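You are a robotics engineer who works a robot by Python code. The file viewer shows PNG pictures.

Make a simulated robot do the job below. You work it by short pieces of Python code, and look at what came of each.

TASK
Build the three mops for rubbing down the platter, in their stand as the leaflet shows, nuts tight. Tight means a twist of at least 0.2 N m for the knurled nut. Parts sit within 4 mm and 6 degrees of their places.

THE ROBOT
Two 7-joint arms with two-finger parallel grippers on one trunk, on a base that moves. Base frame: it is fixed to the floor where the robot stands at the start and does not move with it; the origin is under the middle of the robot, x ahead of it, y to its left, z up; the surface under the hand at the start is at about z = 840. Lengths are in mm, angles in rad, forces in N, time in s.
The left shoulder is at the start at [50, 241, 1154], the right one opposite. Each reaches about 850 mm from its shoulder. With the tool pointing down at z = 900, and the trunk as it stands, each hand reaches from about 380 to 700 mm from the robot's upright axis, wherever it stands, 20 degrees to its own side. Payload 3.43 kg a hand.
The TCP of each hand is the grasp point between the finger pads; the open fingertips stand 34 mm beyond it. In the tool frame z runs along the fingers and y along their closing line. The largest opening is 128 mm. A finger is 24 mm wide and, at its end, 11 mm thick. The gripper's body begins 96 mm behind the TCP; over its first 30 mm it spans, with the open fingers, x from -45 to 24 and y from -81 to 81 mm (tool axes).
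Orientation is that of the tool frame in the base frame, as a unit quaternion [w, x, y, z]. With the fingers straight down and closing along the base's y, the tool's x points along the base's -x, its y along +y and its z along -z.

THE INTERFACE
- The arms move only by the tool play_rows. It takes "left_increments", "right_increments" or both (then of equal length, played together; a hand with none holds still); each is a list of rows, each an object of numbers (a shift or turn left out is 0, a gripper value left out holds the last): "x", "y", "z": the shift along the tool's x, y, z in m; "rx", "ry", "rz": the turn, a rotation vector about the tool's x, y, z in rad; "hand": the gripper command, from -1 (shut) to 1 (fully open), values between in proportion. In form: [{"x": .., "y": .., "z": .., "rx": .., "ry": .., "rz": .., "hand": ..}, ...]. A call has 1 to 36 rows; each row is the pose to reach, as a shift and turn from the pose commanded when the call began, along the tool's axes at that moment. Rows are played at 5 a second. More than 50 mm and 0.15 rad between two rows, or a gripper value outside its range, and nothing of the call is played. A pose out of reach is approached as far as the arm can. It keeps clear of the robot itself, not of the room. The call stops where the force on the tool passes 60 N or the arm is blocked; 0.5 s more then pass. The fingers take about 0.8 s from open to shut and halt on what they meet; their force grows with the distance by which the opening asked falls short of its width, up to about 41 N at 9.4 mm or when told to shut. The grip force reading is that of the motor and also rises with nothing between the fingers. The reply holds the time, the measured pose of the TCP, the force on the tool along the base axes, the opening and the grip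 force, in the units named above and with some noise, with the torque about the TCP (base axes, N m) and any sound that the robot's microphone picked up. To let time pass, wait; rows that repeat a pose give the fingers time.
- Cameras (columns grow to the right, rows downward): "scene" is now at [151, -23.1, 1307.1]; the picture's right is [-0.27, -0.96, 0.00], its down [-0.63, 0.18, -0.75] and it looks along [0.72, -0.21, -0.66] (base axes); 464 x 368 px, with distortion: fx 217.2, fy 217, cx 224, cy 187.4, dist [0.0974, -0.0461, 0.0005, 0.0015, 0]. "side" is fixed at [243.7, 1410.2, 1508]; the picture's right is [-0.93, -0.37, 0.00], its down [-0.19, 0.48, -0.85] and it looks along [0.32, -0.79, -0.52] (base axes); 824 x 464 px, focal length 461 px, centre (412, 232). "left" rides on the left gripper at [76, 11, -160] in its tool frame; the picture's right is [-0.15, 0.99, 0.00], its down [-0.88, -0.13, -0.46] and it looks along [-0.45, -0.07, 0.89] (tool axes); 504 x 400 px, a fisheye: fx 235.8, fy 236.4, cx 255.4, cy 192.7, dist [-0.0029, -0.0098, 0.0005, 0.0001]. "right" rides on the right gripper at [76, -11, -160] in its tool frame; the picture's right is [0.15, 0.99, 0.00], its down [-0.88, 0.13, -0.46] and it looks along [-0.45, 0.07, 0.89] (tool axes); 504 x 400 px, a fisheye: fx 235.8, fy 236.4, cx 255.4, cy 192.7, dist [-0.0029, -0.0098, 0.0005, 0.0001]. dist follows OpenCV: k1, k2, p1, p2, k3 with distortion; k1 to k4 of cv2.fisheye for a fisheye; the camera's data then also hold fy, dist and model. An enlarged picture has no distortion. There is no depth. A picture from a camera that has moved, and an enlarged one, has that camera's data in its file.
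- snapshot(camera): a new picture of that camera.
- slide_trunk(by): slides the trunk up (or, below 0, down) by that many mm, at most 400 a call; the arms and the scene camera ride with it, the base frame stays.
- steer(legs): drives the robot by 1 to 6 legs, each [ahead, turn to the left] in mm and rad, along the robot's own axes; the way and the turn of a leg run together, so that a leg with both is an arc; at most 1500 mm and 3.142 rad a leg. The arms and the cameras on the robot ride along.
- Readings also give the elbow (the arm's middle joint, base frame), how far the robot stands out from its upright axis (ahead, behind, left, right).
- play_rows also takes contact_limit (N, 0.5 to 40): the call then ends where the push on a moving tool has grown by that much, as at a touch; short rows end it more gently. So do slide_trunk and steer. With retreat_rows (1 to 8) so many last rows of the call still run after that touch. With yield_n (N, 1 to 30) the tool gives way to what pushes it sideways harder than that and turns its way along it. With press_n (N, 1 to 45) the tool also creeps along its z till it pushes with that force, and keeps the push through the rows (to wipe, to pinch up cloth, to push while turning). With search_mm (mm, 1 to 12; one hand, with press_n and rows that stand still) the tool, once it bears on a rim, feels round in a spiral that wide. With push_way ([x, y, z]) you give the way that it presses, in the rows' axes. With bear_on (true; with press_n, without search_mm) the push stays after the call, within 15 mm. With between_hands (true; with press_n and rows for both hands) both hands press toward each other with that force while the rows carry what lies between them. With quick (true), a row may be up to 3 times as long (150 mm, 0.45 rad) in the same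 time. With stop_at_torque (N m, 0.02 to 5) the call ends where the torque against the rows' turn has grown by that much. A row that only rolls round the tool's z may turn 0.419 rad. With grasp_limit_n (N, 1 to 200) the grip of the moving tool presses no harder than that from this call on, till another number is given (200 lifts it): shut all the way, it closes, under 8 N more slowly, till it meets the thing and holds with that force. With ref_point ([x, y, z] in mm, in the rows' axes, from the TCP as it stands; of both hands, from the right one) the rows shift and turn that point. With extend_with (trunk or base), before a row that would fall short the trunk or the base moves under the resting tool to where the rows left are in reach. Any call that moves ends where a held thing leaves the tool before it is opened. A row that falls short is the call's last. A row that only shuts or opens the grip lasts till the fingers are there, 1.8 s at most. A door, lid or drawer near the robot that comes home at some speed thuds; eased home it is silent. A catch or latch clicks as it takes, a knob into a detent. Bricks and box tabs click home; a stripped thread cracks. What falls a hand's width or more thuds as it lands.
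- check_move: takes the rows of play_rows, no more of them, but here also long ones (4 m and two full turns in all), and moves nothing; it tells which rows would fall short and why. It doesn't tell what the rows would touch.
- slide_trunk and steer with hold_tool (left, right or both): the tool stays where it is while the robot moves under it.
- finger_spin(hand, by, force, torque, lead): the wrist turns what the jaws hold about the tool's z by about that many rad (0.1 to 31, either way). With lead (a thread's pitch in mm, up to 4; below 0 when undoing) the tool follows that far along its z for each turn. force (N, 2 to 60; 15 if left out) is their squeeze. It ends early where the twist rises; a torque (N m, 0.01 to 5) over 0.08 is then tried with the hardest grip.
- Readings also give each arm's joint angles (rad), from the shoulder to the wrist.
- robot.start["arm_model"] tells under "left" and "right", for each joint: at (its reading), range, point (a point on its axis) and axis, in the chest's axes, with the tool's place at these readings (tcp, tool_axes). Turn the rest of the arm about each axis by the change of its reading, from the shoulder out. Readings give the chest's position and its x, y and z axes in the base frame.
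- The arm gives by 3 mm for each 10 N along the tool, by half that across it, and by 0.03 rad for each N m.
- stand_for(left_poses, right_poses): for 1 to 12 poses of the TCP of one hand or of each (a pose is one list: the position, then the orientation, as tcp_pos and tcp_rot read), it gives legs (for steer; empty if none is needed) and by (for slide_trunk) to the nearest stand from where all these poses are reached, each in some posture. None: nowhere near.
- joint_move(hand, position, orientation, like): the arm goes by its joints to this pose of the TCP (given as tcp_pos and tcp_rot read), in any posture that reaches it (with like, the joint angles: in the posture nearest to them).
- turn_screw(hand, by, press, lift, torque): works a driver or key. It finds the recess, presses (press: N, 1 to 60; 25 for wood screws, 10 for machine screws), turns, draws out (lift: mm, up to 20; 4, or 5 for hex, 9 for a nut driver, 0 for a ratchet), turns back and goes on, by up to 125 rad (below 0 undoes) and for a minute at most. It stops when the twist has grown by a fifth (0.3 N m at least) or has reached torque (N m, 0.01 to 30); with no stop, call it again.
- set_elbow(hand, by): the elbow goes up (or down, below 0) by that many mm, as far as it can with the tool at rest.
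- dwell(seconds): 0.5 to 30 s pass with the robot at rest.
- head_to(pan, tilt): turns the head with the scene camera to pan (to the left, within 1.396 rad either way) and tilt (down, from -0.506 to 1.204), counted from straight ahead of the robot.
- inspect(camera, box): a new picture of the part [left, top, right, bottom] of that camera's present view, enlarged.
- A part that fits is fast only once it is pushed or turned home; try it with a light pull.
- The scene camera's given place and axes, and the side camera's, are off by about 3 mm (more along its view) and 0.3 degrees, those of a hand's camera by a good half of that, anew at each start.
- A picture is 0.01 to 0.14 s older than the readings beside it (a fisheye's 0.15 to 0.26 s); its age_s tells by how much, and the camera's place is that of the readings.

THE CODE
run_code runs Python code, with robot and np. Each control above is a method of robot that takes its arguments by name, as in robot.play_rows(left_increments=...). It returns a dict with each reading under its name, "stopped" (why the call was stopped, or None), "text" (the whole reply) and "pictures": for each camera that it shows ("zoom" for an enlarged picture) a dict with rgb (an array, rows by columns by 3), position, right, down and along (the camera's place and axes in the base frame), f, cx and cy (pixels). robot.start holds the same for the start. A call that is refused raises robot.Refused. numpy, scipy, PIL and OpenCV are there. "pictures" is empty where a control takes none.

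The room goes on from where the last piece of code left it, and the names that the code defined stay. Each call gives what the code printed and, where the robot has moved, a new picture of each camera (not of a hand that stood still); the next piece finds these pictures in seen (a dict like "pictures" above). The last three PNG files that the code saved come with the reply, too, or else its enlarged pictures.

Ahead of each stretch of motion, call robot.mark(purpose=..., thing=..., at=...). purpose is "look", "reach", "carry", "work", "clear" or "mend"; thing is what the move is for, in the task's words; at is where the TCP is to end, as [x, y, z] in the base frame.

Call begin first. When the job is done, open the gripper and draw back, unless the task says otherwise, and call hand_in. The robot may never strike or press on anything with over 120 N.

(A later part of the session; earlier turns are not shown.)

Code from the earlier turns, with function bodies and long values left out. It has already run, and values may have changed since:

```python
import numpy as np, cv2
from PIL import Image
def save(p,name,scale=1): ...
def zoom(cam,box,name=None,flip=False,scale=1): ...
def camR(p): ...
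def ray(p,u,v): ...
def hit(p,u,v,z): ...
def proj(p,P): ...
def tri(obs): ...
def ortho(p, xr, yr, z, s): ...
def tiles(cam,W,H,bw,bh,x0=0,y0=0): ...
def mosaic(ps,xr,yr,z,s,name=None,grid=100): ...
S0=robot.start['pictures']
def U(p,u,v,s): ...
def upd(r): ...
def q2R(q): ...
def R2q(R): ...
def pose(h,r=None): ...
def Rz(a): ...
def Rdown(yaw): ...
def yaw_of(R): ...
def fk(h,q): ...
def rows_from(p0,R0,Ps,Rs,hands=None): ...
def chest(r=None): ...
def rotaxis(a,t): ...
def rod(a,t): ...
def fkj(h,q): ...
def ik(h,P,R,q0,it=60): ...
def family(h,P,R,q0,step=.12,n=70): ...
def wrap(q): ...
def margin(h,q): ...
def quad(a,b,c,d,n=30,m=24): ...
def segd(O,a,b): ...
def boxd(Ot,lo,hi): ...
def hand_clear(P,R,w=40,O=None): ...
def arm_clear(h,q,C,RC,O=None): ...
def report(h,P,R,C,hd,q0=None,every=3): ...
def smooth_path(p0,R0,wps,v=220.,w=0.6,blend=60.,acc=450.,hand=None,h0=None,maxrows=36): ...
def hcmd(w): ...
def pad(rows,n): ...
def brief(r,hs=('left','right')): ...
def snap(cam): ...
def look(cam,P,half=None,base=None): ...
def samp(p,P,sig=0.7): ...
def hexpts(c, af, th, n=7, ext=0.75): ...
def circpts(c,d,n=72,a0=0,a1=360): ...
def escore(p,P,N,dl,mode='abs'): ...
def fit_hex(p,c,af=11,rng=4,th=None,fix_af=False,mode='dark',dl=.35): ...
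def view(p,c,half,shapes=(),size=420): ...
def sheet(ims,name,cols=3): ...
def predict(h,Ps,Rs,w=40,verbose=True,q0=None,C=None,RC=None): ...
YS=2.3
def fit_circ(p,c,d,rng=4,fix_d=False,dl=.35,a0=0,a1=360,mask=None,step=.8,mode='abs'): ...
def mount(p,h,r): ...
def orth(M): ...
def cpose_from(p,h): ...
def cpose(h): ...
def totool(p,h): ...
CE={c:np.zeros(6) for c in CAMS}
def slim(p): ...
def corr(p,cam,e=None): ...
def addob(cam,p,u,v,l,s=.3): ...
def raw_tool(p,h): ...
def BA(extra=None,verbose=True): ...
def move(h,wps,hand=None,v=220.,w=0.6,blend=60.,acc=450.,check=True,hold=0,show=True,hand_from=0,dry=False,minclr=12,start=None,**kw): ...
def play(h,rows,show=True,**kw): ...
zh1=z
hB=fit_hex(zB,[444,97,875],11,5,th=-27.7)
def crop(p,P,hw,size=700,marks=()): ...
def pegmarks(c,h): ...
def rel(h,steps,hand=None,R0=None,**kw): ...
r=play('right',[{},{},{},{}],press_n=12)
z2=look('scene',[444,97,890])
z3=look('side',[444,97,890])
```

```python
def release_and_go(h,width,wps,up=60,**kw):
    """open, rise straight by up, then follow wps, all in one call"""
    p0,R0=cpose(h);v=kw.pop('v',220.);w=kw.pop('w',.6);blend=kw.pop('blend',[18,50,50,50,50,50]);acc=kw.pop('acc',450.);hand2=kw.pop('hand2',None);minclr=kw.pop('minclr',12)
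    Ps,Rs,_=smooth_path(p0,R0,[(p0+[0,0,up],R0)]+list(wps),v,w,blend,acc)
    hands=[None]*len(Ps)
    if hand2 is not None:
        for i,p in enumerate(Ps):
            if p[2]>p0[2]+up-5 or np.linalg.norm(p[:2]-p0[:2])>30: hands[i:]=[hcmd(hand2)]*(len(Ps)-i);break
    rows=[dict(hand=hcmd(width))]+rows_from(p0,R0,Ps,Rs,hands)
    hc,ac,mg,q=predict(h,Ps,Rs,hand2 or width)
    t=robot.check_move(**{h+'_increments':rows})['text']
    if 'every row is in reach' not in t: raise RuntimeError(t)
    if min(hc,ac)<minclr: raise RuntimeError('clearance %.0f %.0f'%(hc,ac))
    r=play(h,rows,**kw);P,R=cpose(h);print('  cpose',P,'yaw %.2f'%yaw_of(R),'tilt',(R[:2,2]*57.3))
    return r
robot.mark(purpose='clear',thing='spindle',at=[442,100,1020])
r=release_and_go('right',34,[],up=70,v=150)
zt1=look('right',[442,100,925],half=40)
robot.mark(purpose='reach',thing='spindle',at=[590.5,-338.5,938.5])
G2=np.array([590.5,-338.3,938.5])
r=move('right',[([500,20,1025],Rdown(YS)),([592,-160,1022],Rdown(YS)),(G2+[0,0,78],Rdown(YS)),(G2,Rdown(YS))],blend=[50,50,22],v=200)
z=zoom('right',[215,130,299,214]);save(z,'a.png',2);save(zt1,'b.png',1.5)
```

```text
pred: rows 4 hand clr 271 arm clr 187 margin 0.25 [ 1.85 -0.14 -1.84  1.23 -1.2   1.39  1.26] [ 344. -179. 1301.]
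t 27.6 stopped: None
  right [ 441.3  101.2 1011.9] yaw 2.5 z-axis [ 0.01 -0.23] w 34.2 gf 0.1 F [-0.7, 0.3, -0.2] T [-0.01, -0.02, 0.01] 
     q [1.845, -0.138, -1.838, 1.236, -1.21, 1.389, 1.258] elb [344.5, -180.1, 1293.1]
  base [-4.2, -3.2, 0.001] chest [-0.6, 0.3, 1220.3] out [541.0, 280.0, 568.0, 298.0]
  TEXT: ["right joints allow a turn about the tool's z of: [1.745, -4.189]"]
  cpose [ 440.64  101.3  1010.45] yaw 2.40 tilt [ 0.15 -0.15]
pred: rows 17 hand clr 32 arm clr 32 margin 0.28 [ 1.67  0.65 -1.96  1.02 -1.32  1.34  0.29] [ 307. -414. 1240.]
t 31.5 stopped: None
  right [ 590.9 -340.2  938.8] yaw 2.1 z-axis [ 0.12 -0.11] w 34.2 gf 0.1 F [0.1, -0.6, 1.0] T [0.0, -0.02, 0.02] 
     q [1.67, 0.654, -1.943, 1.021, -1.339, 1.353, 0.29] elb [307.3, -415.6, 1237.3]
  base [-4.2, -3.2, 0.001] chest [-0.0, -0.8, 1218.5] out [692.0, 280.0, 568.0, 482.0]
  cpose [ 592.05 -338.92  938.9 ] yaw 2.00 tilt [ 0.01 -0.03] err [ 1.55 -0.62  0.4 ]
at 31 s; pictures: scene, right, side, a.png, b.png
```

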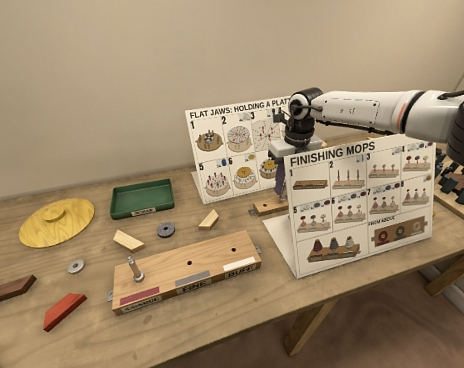

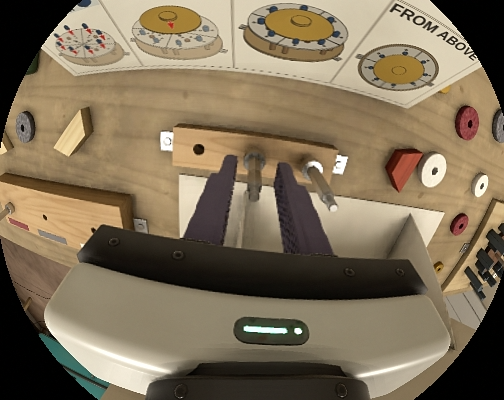

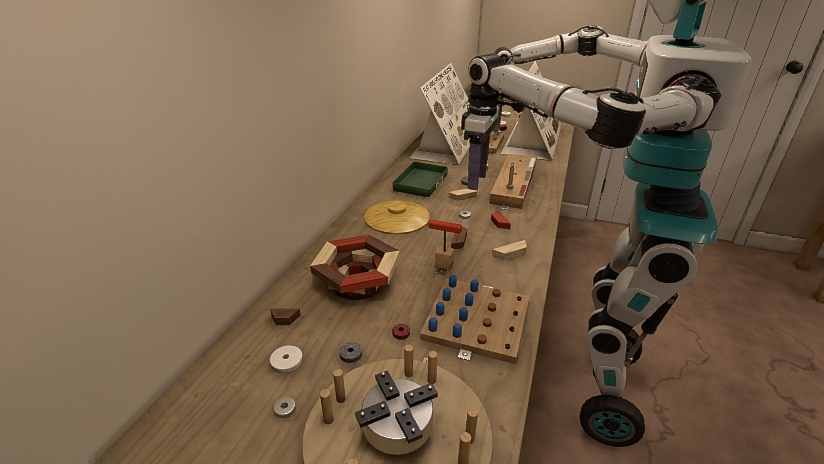

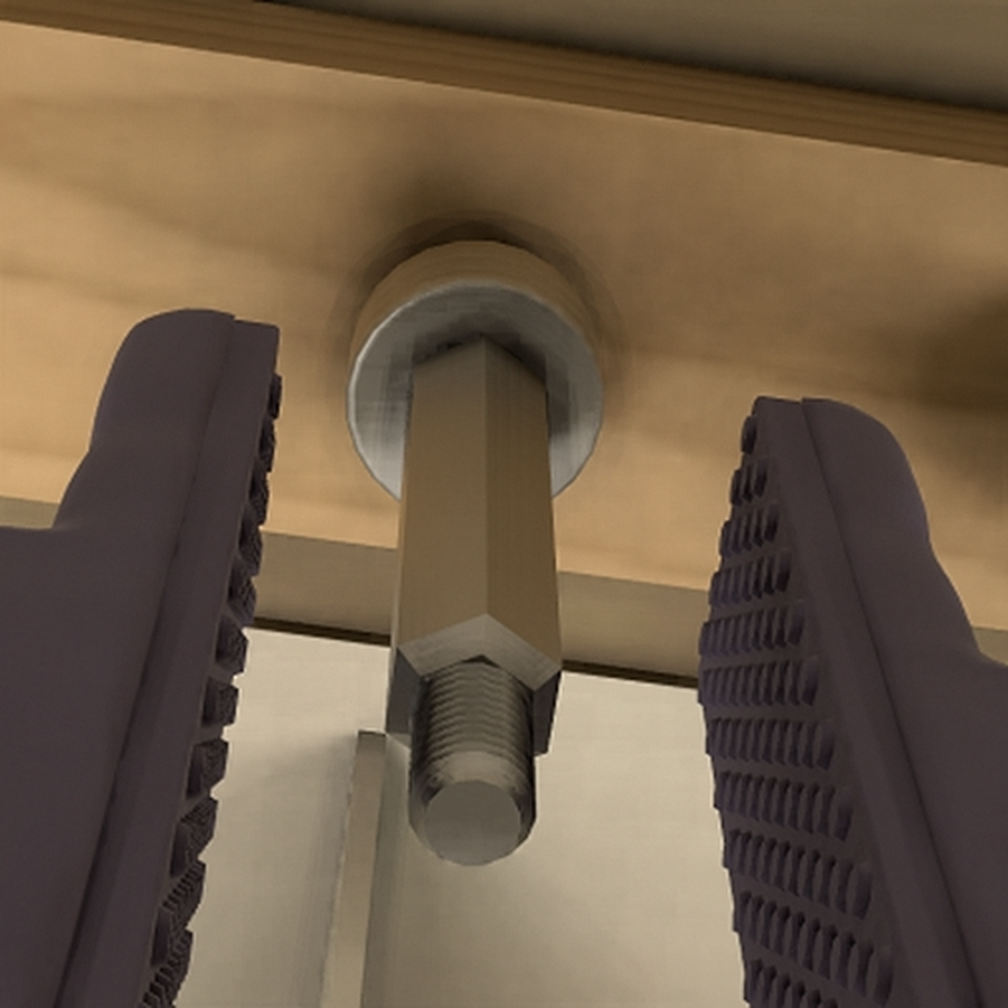

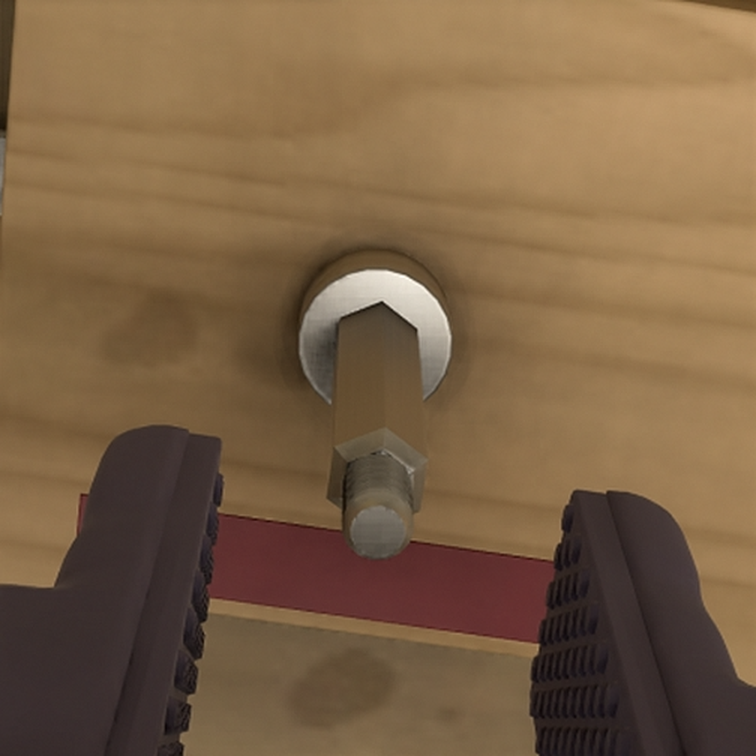

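```python
ref=hit(*U(totool(zh1,'right'),497,816,2),-16.5);now=hit(*U(totool(z,'right'),472,822,2),-16.5);d=(now-ref)/1000;print(ref,now)
r=play('right',[dict(x=d[0],y=d[1],hand=hcmd(22)),dict(x=d[0],y=d[1],hand=-1),dict(x=d[0],y=d[1],hand=-1)])
print(r.get('right_mean force'))
zh2=zoom('right',[215,130,299,214])
if abs(r['right_gripper_width']-10.3)<.8 and np.linalg.norm(r['right_ft_force'])<5:
    P,R=cpose('right')
    robot.mark(purpose='carry',thing='spindle',at=[446,-14,946])
    r=move('right',[(P+[0,0,34],R)],v=70,acc=200,show=False)
    r=move('right',[(P+[0,5,75],R),([580,-160,1020],Rdown(YS)),([470,-40,1012],Rdown(YS)),([446,-14.3,982],Rdown(YS))],blend=[40,50,25])
    hB2=np.array([448.47,-19.53,875]);hC2=np.array([444.46,97.11,875])+[4.6,-114.9,0]
    z2=look('scene',hB2+[0,0,15]);z3=look('side',hC2+[0,0,15])
    sheet([crop(z2,hB2+[0,0,8],22,marks=pegmarks(hB2,9)),crop(z3,hC2+[0,0,8],22,marks=pegmarks(hC2,9))],'a.png')
    save(zh2,'b.png',1.5)
```

```text
[ -0.77   1.53 -16.5 ] [ -1.4    0.12 -16.5 ]
t 32.4 stopped: None
  right [ 590.5 -338.9  939. ] yaw 2.1 z-axis [ 0.12 -0.11] w 10.0 gf 40.5 F [0.2, 0.4, -0.9] T [0.01, 0.04, -0.01] 
     q [1.672, 0.656, -1.943, 1.026, -1.34, 1.351, 0.295] elb [307.3, -415.6, 1237.3]
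  base [-4.2, -3.2, 0.001] chest [-0.0, -0.8, 1218.5] out [691.0, 280.0, 568.0, 482.0]
  TEXT: ["right joints allow a turn about the tool's z of: [2.793, -3.316]"]
[-0.36, 0.35, 0.03]
pred: rows 13 hand clr 31 arm clr 68 margin 0.54 [ 1.84  0.21 -1.91  1.59 -1.3   1.29  1.25] [ 348. -288. 1295.]
t 36.7 stopped: None
  right [444.  -15.3 983.6] yaw 2.5 z-axis [-0.35  0.34] w 10.0 gf 40.9 F [0.0, 0.1, -1.5] T [-0.05, -0.02, -0.03] 
     q [1.833, 0.223, -1.897, 1.597, -1.309, 1.304, 1.25] elb [350.4, -290.3, 1291.5]
  base [-4.2, -3.2, 0.001] chest [-0.3, -0.3, 1218.4] out [545.0, 280.0, 568.0, 354.0]
  cpose [444.14 -13.57 980.69] yaw 2.52 tilt [-0.15  0.45] err [-1.86  0.73 -1.31]
at 37 s; pictures: scene, right, side, a.png, b.png
```

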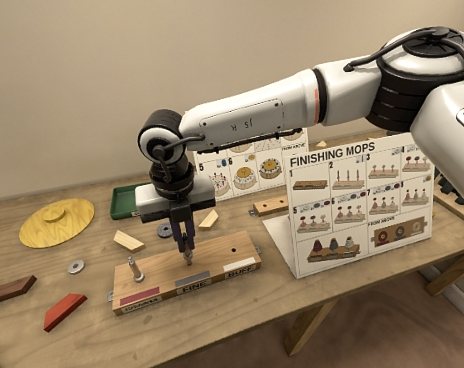

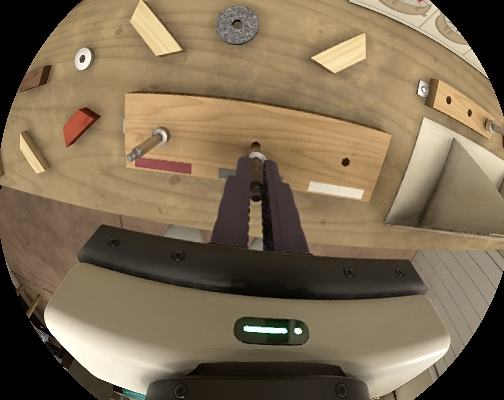

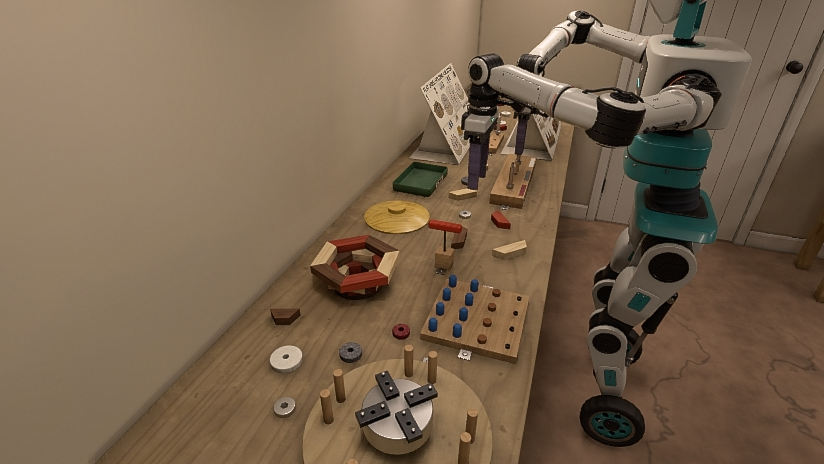

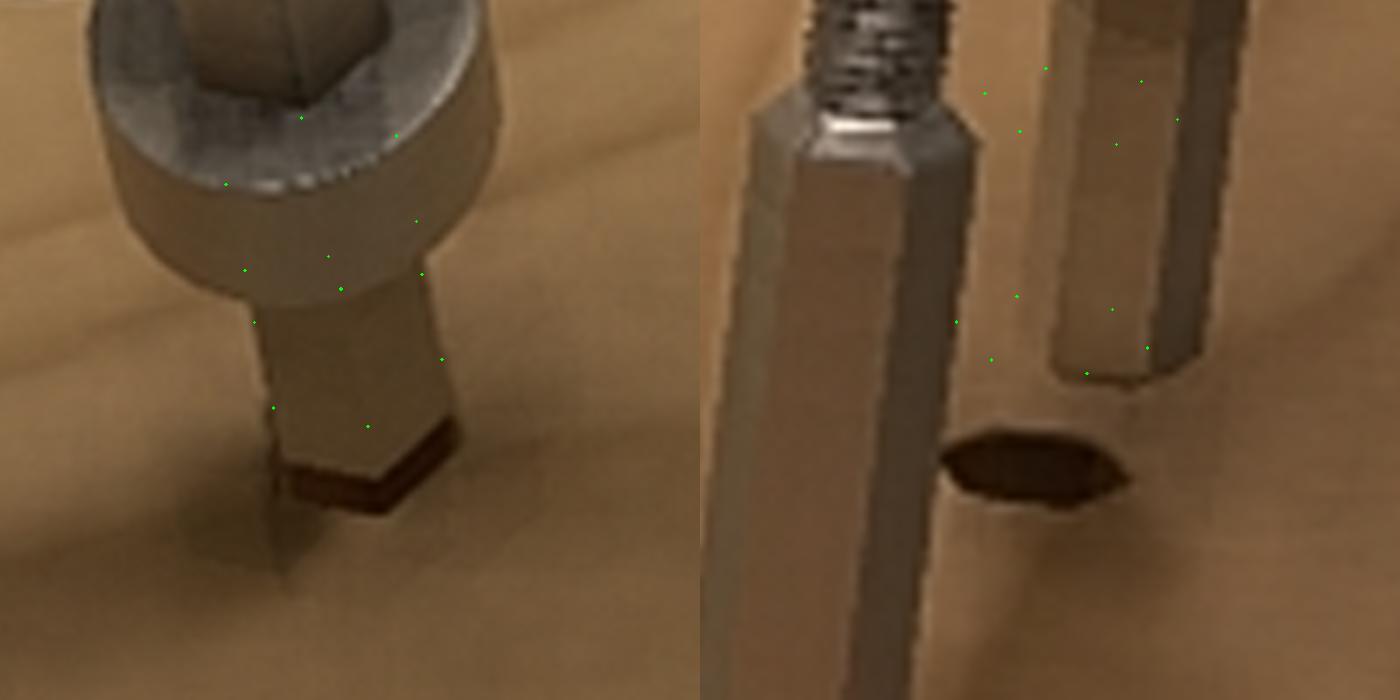

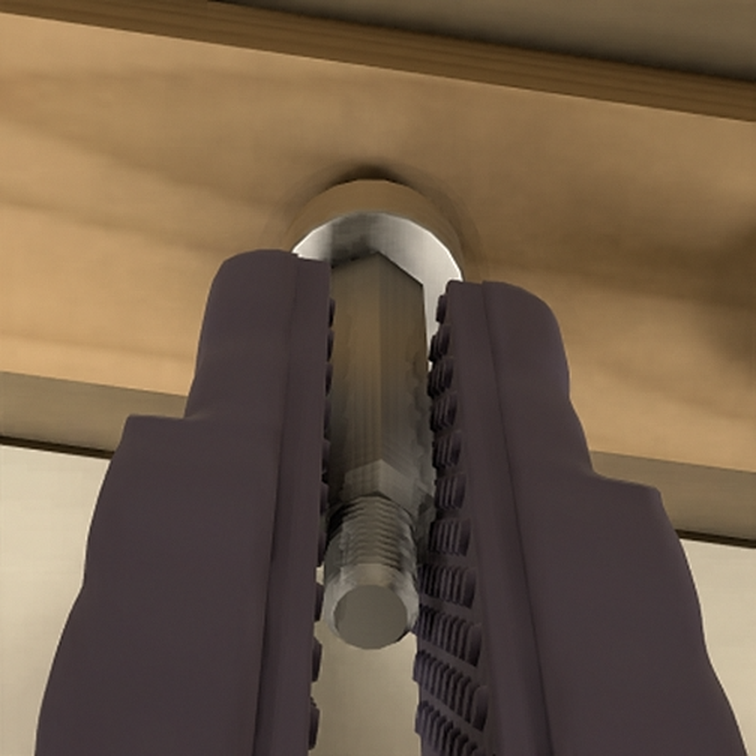

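```python
def uncrop(p,P,hw,a,b,size=700):
    u,v=proj(p,P)[0];k=hw*p['f']/np.linalg.norm(np.array(P)-p['position']);s=size/(2*k)
    return (p,a/s+u-k,b/s+v-k)
def peg_offset(hb,hc,pb,pc,qb,qc):
    A=tri([uncrop(z2,hb+[0,0,8],22,*pb),uncrop(z3,hc+[0,0,8],22,*pc)]);B=tri([uncrop(z2,hb+[0,0,8],22,*qb),uncrop(z3,hc+[0,0,8],22,*qc)])
    print(A,B);return A[0]-B[0]-[.58,.02,0]
o=peg_offset(hB2,hC2,(378,481),(502,355),(385,517),(431,477));print(o)
if np.abs(o[:2]).max()<5:
    dx,dy=-o[:2];h=o[2]
    r=rel('right',[(dx*.7,dy*.7,-1.5),(dx,dy,-h+4),(dx,dy,-h+2),(dx,dy,-h-1)]+[(dx,dy,-h-k) for k in(5,10,15,20,24,27,29.5)],contact_limit=7)
```

```text
(array([439.91, -19.8 , 883.13]), [0.25882688413382643, 0.2588268841338411]) (array([442.97, -19.79, 874.37]), [0.5190780306049251, 0.519078030605128])
[-3.64 -0.03  8.76]
t 39.4 stopped: None
  right [446.3 -14.7 947.1] yaw 2.6 z-axis [-0.23 -0.12] w 10.0 gf 41.1 F [-1.7, 0.8, 4.8] T [0.03, 0.12, -0.01] 
     q [1.77, 0.201, -1.937, 1.569, -1.361, 1.257, 1.255] elb [354.9, -285.4, 1274.1]
  base [-4.2, -3.2, 0.001] chest [-0.8, -0.2, 1218.5] out [548.0, 280.0, 568.0, 348.0]
  TEXT: ["right joints allow a turn about the tool's z of: [2.094, -4.189]"]
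  cpose [446.75 -14.32 947.01] yaw 2.52 meanF None
at 39 s; pictures: scene, right, side
```

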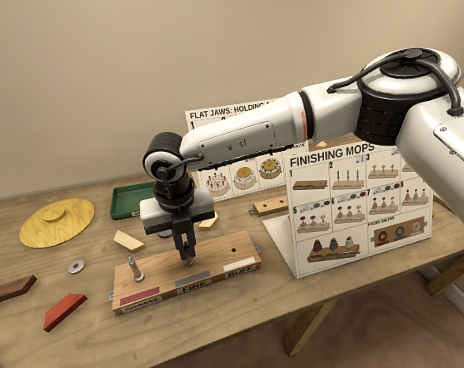

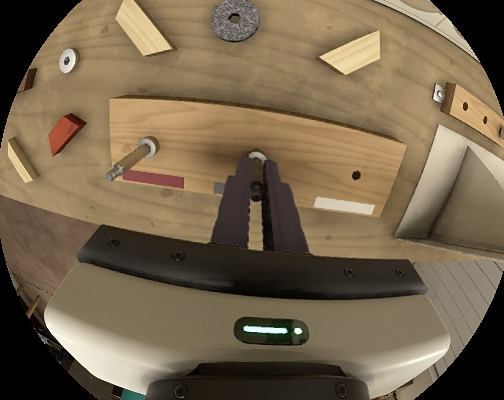

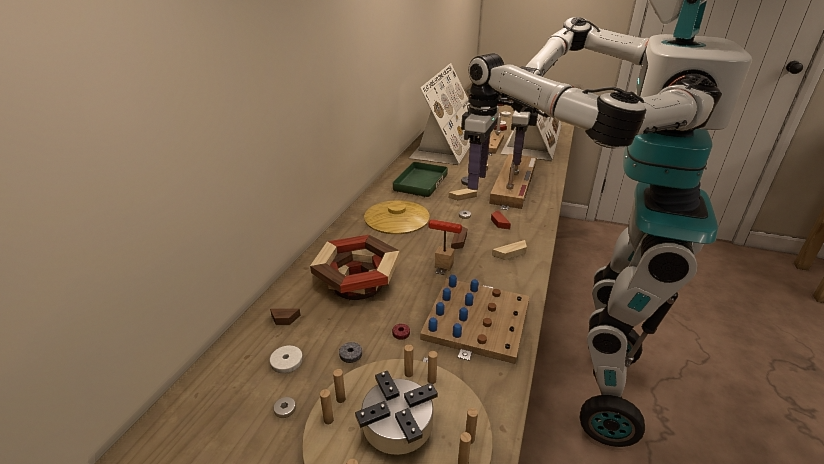

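```python
G3=np.array([591.8,-397.2,938.5])
robot.mark(purpose='reach',thing='spindle',at=list(G3))
r=release_and_go('right',34,[([592,-160,1022],Rdown(YS)),(G3+[0,0,78],Rdown(YS)),(G3,Rdown(YS))],up=80,blend=[18,50,22],v=200)
z=zoom('right',[215,130,299,214]);save(z,'a.png',2)
```

```text
pred: rows 18 hand clr 31 arm clr 29 margin 0.51 [ 1.65  0.7  -1.94  0.9  -1.32  1.36  0.13] [ 298. -427. 1232.]
t 44.6 stopped: None
  right [ 593.2 -399.   935.9] yaw 2.1 z-axis [-0.    0.11] w 33.9 gf 0.1 F [0.0, 0.3, -0.8] T [-0.02, 0.0, 0.02] 
     q [1.621, 0.696, -1.899, 0.88, -1.347, 1.372, 0.117] elb [299.5, -425.2, 1229.1]
  base [-4.2, -3.2, 0.001] chest [-0.5, -0.9, 1220.9] out [694.0, 280.0, 568.0, 492.0]
  TEXT: ["right joints allow a turn about the tool's z of: [2.967, -3.142]"]
  cpose [ 593.12 -398.55  933.77] yaw 2.05 tilt [-0.08  0.13]
at 45 s; pictures: scene, right, side, a.png
```

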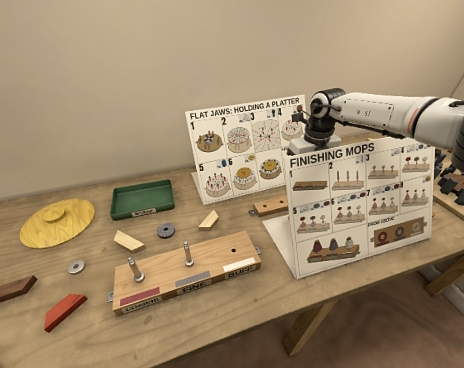

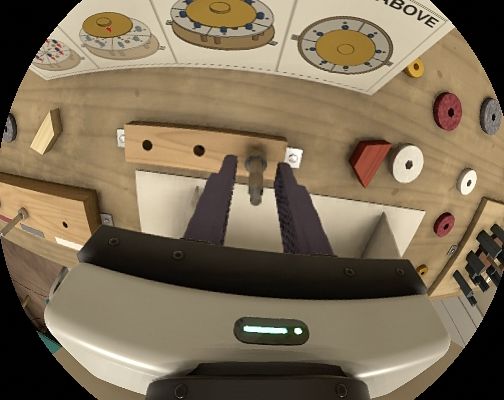

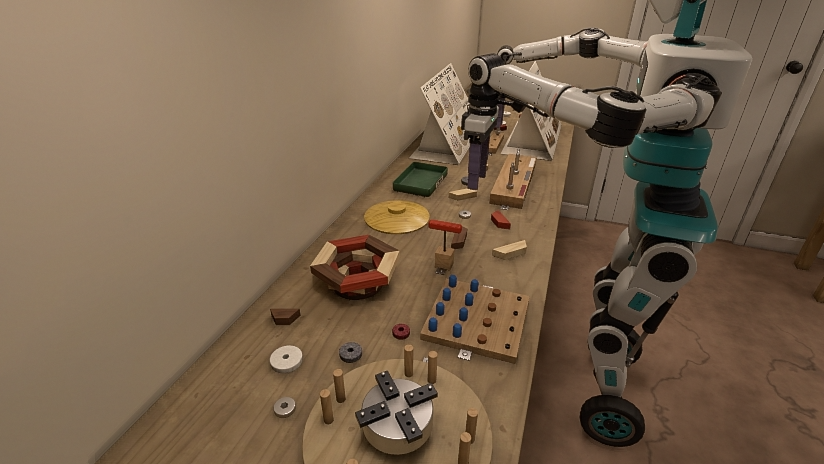

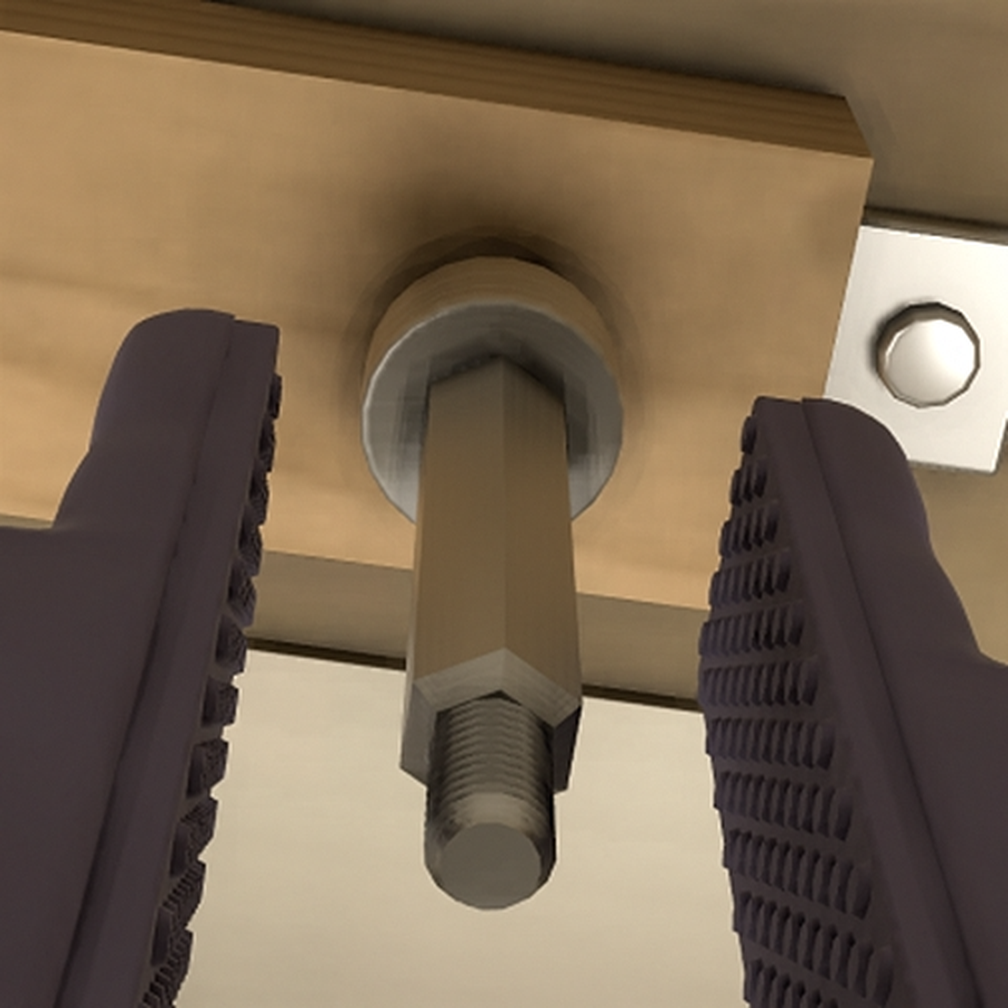

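```python
print(hit(*U(totool(z,'right'),490,866,2),-20.5),ref)
RV3=snap('right')
CE['right'][:]=0
far={}
ims=[]
for name,(u,v),d in[('wA',(409,164),50),('rA',(448,111),50),('wB',(468,182),42),('rB',(444,225),42),('gA',(491,117),58),('n2',(417,69),24),('n1',(423,270),24)]:
    c=hit(RV3,u,v,852);zz=zoom('right',[int(np.clip(u-25,0,454)),v-25,int(np.clip(u-25,0,454))+50,v+25]);far[name]=zz
    ims.append(view(zz,c,50,size=380));print(name,c,zz['f'])
sheet(ims,'a.png',4)
```

```text
[ -2.     1.28 -20.5 ] [ -0.77   1.53 -16.5 ]
wA [ 622.46 -592.2   852.  ] 1365.3
rA [ 708.96 -631.53  852.  ] 778.6
wB [ 627.32 -737.29  852.  ] 804.4
rB [ 544.73 -727.76  852.  ] 995.0
gA [ 742.31 -742.06  852.  ] 272.7
n2 [ 738.24 -562.08  852.  ] 869.5
n1 [ 443.79 -748.11  852.  ] 1038.5
at 45 s; pictures: a.png
```

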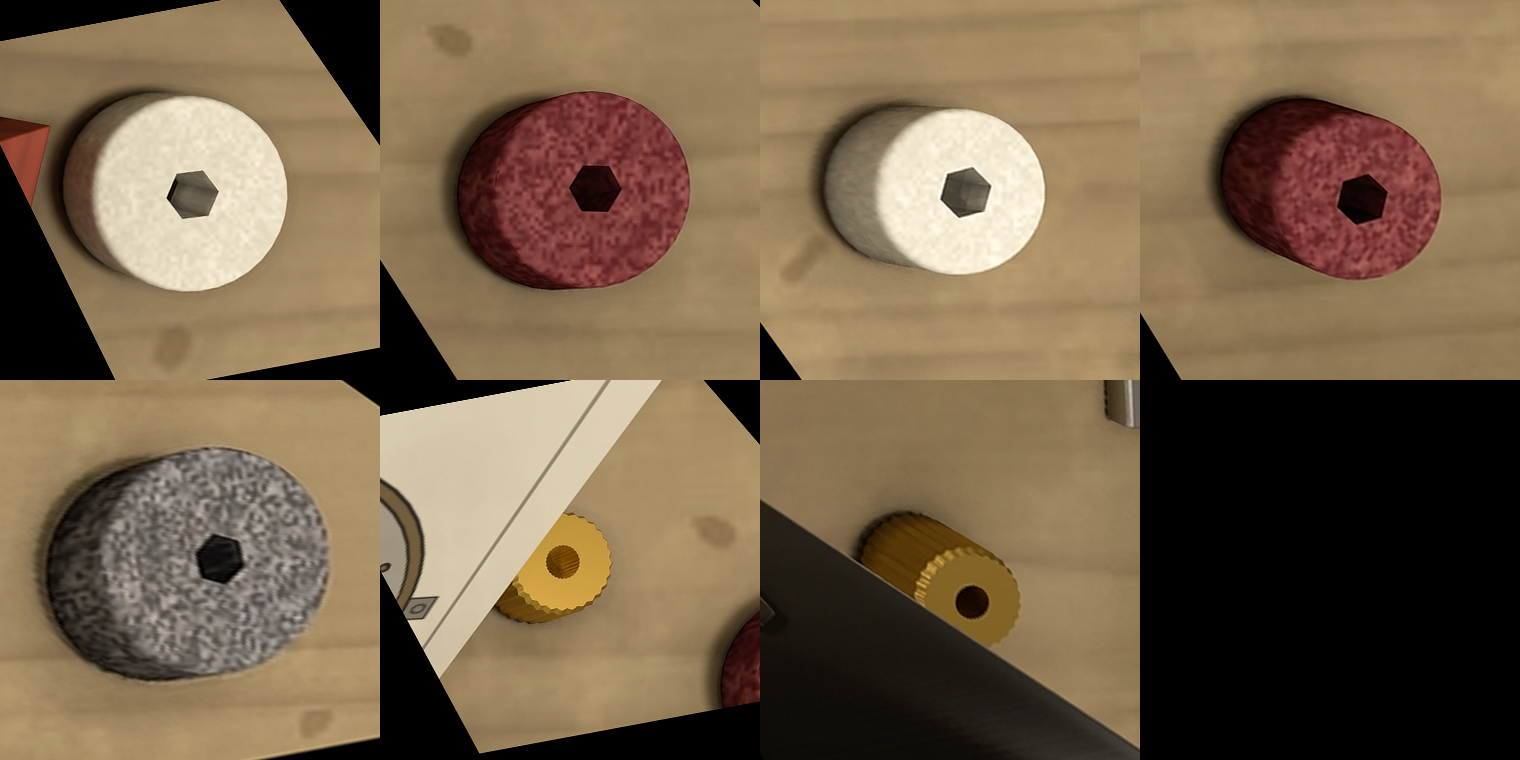

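```python
d=np.array([-1.2,-.25,-3.5])/1000
r=play('right',[dict(x=d[0],y=d[1],z=d[2],hand=hcmd(22)),dict(x=d[0],y=d[1],z=d[2],hand=-1),dict(x=d[0],y=d[1],z=d[2],hand=-1)])
print(r.get('right_mean force'))
zh3=zoom('right',[215,130,299,214])
if abs(r['right_gripper_width']-10.3)<.8 and np.linalg.norm(r['right_ft_force'])<5:
    P,R=cpose('right');print(P)
    robot.mark(purpose='carry',thing='spindle',at=[451,-129,946])
    r=move('right',[(P+[0,0,34],R)],v=70,acc=200,show=False)
    r=move('right',[(P+[0,5,75],R),([590,-140,1020],Rdown(YS)),([480,-122,1010],Rdown(YS)),([453,-129.3,983],Rdown(YS))],blend=[40,50,25])
    hB3=np.array([453.01,-135.16,875]);hC3=np.array([444.46,97.11,875])+[9.2,-229.8,0]
    z2=look('scene',hB3+[0,0,15]);z3=look('side',hC3+[0,0,15])
    sheet([crop(z2,hB3+[0,0,8],22,marks=pegmarks(hB3,9)),crop(z3,hC3+[0,0,8],22,marks=pegmarks(hC3,9))],'a.png')
print(hit(S0['right'],89,156,852))
```

```text
t 45.4 stopped: None
  right [ 592.9 -398.4  939.4] yaw 2.1 z-axis [-0.    0.11] w 10.0 gf 40.5 F [-0.7, 0.0, -0.7] T [0.02, -0.01, 0.05] 
     q [1.63, 0.705, -1.899, 0.897, -1.349, 1.377, 0.126] elb [300.9, -429.6, 1228.7]
  base [-4.2, -3.2, 0.001] chest [-0.3, -1.0, 1220.9] out [693.0, 280.0, 568.0, 494.0]
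  TEXT: ["right joints allow a turn about the tool's z of: [2.967, -3.142]"]
[0.0, 0.13, 0.46]
[ 590.82 -397.46  938.73]
pred: rows 13 hand clr 34 arm clr 66 margin 0.50 [ 1.82  0.56 -1.89  1.76 -1.4   1.35  1.11] [ 316. -390. 1282.]
t 49.7 stopped: None
  right [ 451.7 -129.4  982.5] yaw 2.6 z-axis [-0.23 -0.12] w 10.0 gf 41.2 F [-0.5, 0.3, -0.7] T [0.0, 0.02, -0.03] 
     q [1.859, 0.546, -1.941, 1.766, -1.363, 1.319, 1.101] elb [316.9, -385.2, 1290.6]
  base [-4.2, -3.2, 0.001] chest [-0.4, 0.7, 1219.4] out [553.0, 280.0, 568.0, 454.0]
  cpose [ 452.24 -128.77  980.93] yaw 2.55 tilt [-0.12  0.07] err [-0.76  0.53 -2.07]
[ 435.74 -746.98  852.  ]
at 50 s; pictures: scene, right, side, a.png
```

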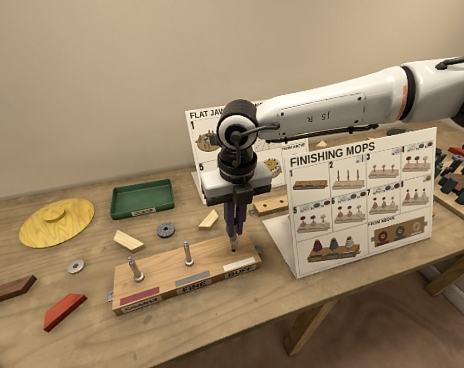

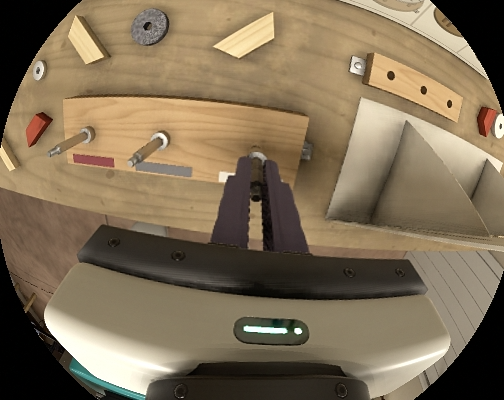

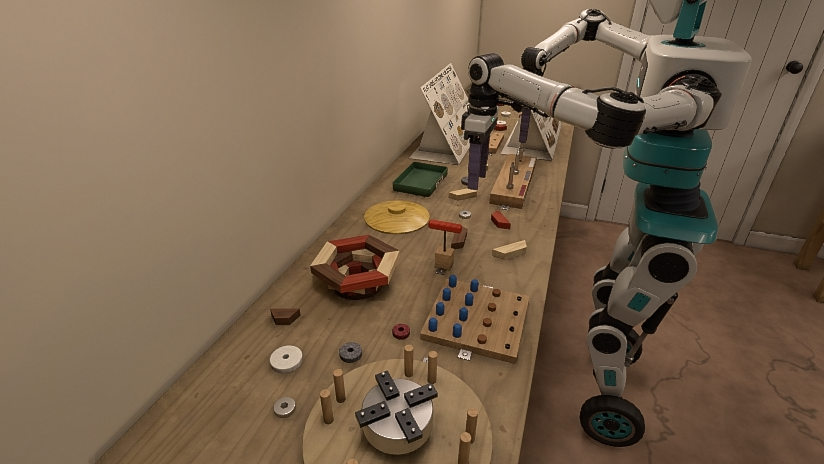

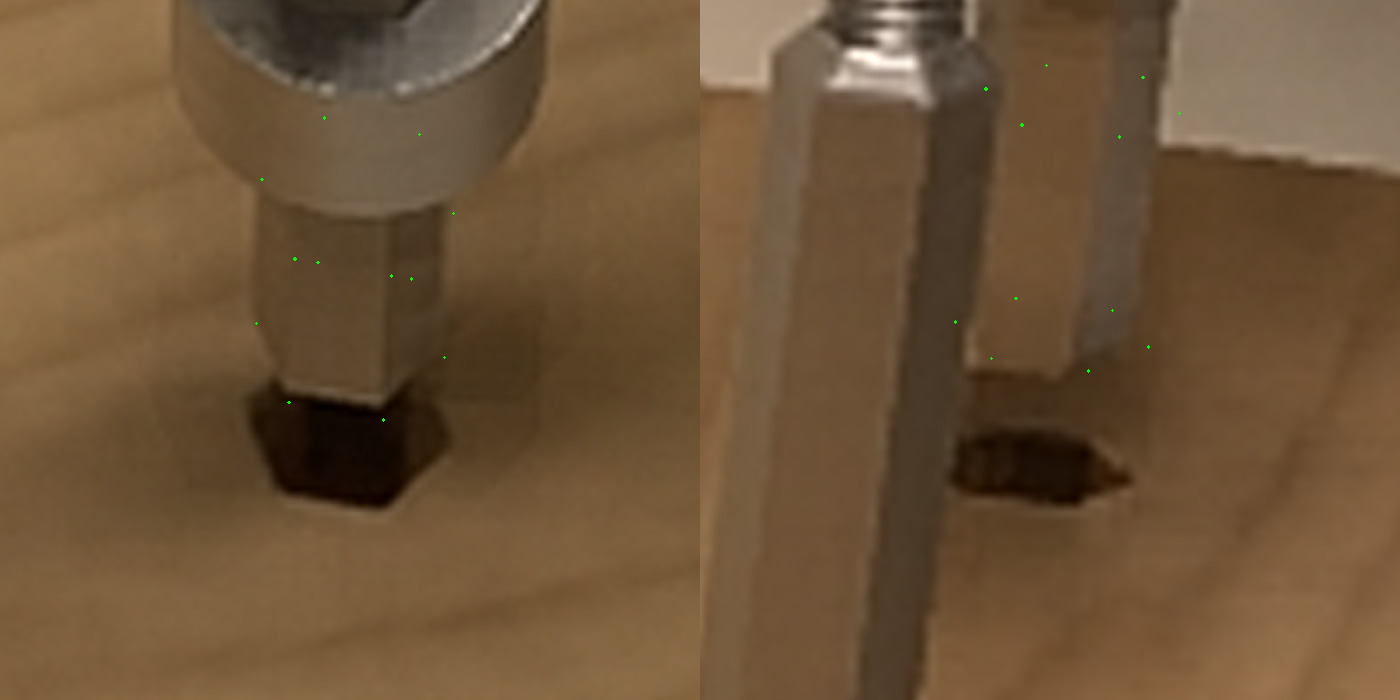

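```python
o=peg_offset(hB3,hC3,(380,406),(428,348),(384,508),(433,477));print(o)
if np.abs(o[:2]).max()<5:
    dx,dy=-o[:2];h=o[2]
    r=rel('right',[(dx*.7,dy*.7,-1.5),(dx,dy,-h+4),(dx,dy,-h+2),(dx,dy,-h-1)]+[(dx,dy,-h-k) for k in(5,10,15,20,24,27,29.5)],contact_limit=7)
```

```text
(array([ 449.27, -135.82,  882.48]), [0.09668927615121665, 0.09668927615123347]) (array([ 447.77, -135.82,  874.19]), [0.3271813551462783, 0.3271813551460439])
[ 0.93 -0.02  8.29]
t 52.1 stopped: None
  right [ 451.3 -131.2  946.5] yaw 2.6 z-axis [-0.23 -0.12] w 10.0 gf 40.9 F [0.3, 1.0, 3.5] T [0.05, 0.03, -0.01] 
     q [1.794, 0.539, -1.972, 1.763, -1.428, 1.26, 1.115] elb [321.3, -384.9, 1269.4]
  base [-4.2, -3.2, 0.001] chest [-0.7, 0.9, 1219.4] out [552.0, 280.0, 568.0, 453.0]
  TEXT: ["right joints allow a turn about the tool's z of: [2.094, -4.014]"]
  cpose [ 450.92 -129.17  946.35] yaw 2.56 meanF None
at 52 s; pictures: scene, right, side
```

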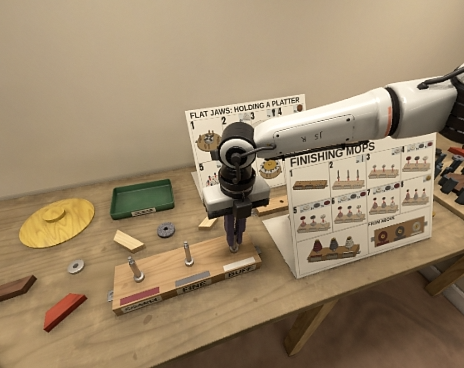

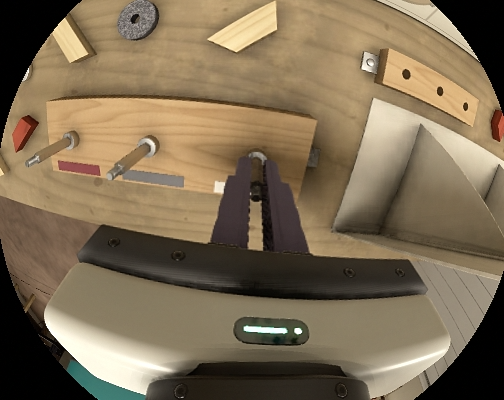

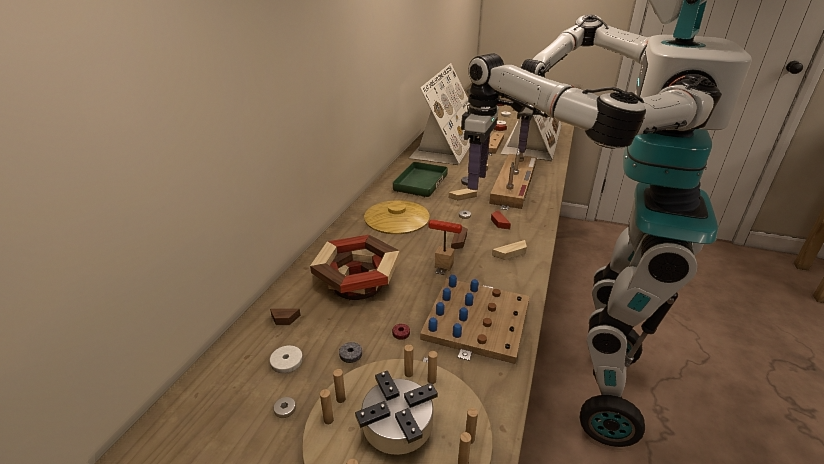

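```python
sd=snap('side');sc=snap('scene')
def hitx(p,u,v,x):
    r=ray(p,u,v);o=np.array(p['position']);return o+r*(x-o[0])/r[0]
print('wheel centre',hitx(sd,613,424,-4),'wheel bottom',hit(sd,612,446,0),hit(sd,640,366,0))
za=zoom('scene',[230,240,464,368],'a.png',scale=2.2)
zb=zoom('side',[540,140,760,464],'b.png',scale=1.4)
Image.fromarray(S0['right']['rgb'][::-1,::-1]).resize((1008,800)).save('c.png')
```

```text
wheel centre [ -4.   299.56 211.94] wheel bottom [-43.7  214.52  -0.  ] [-143.05 -224.14    0.  ]
at 52 s; pictures: a.png, b.png, c.png
```

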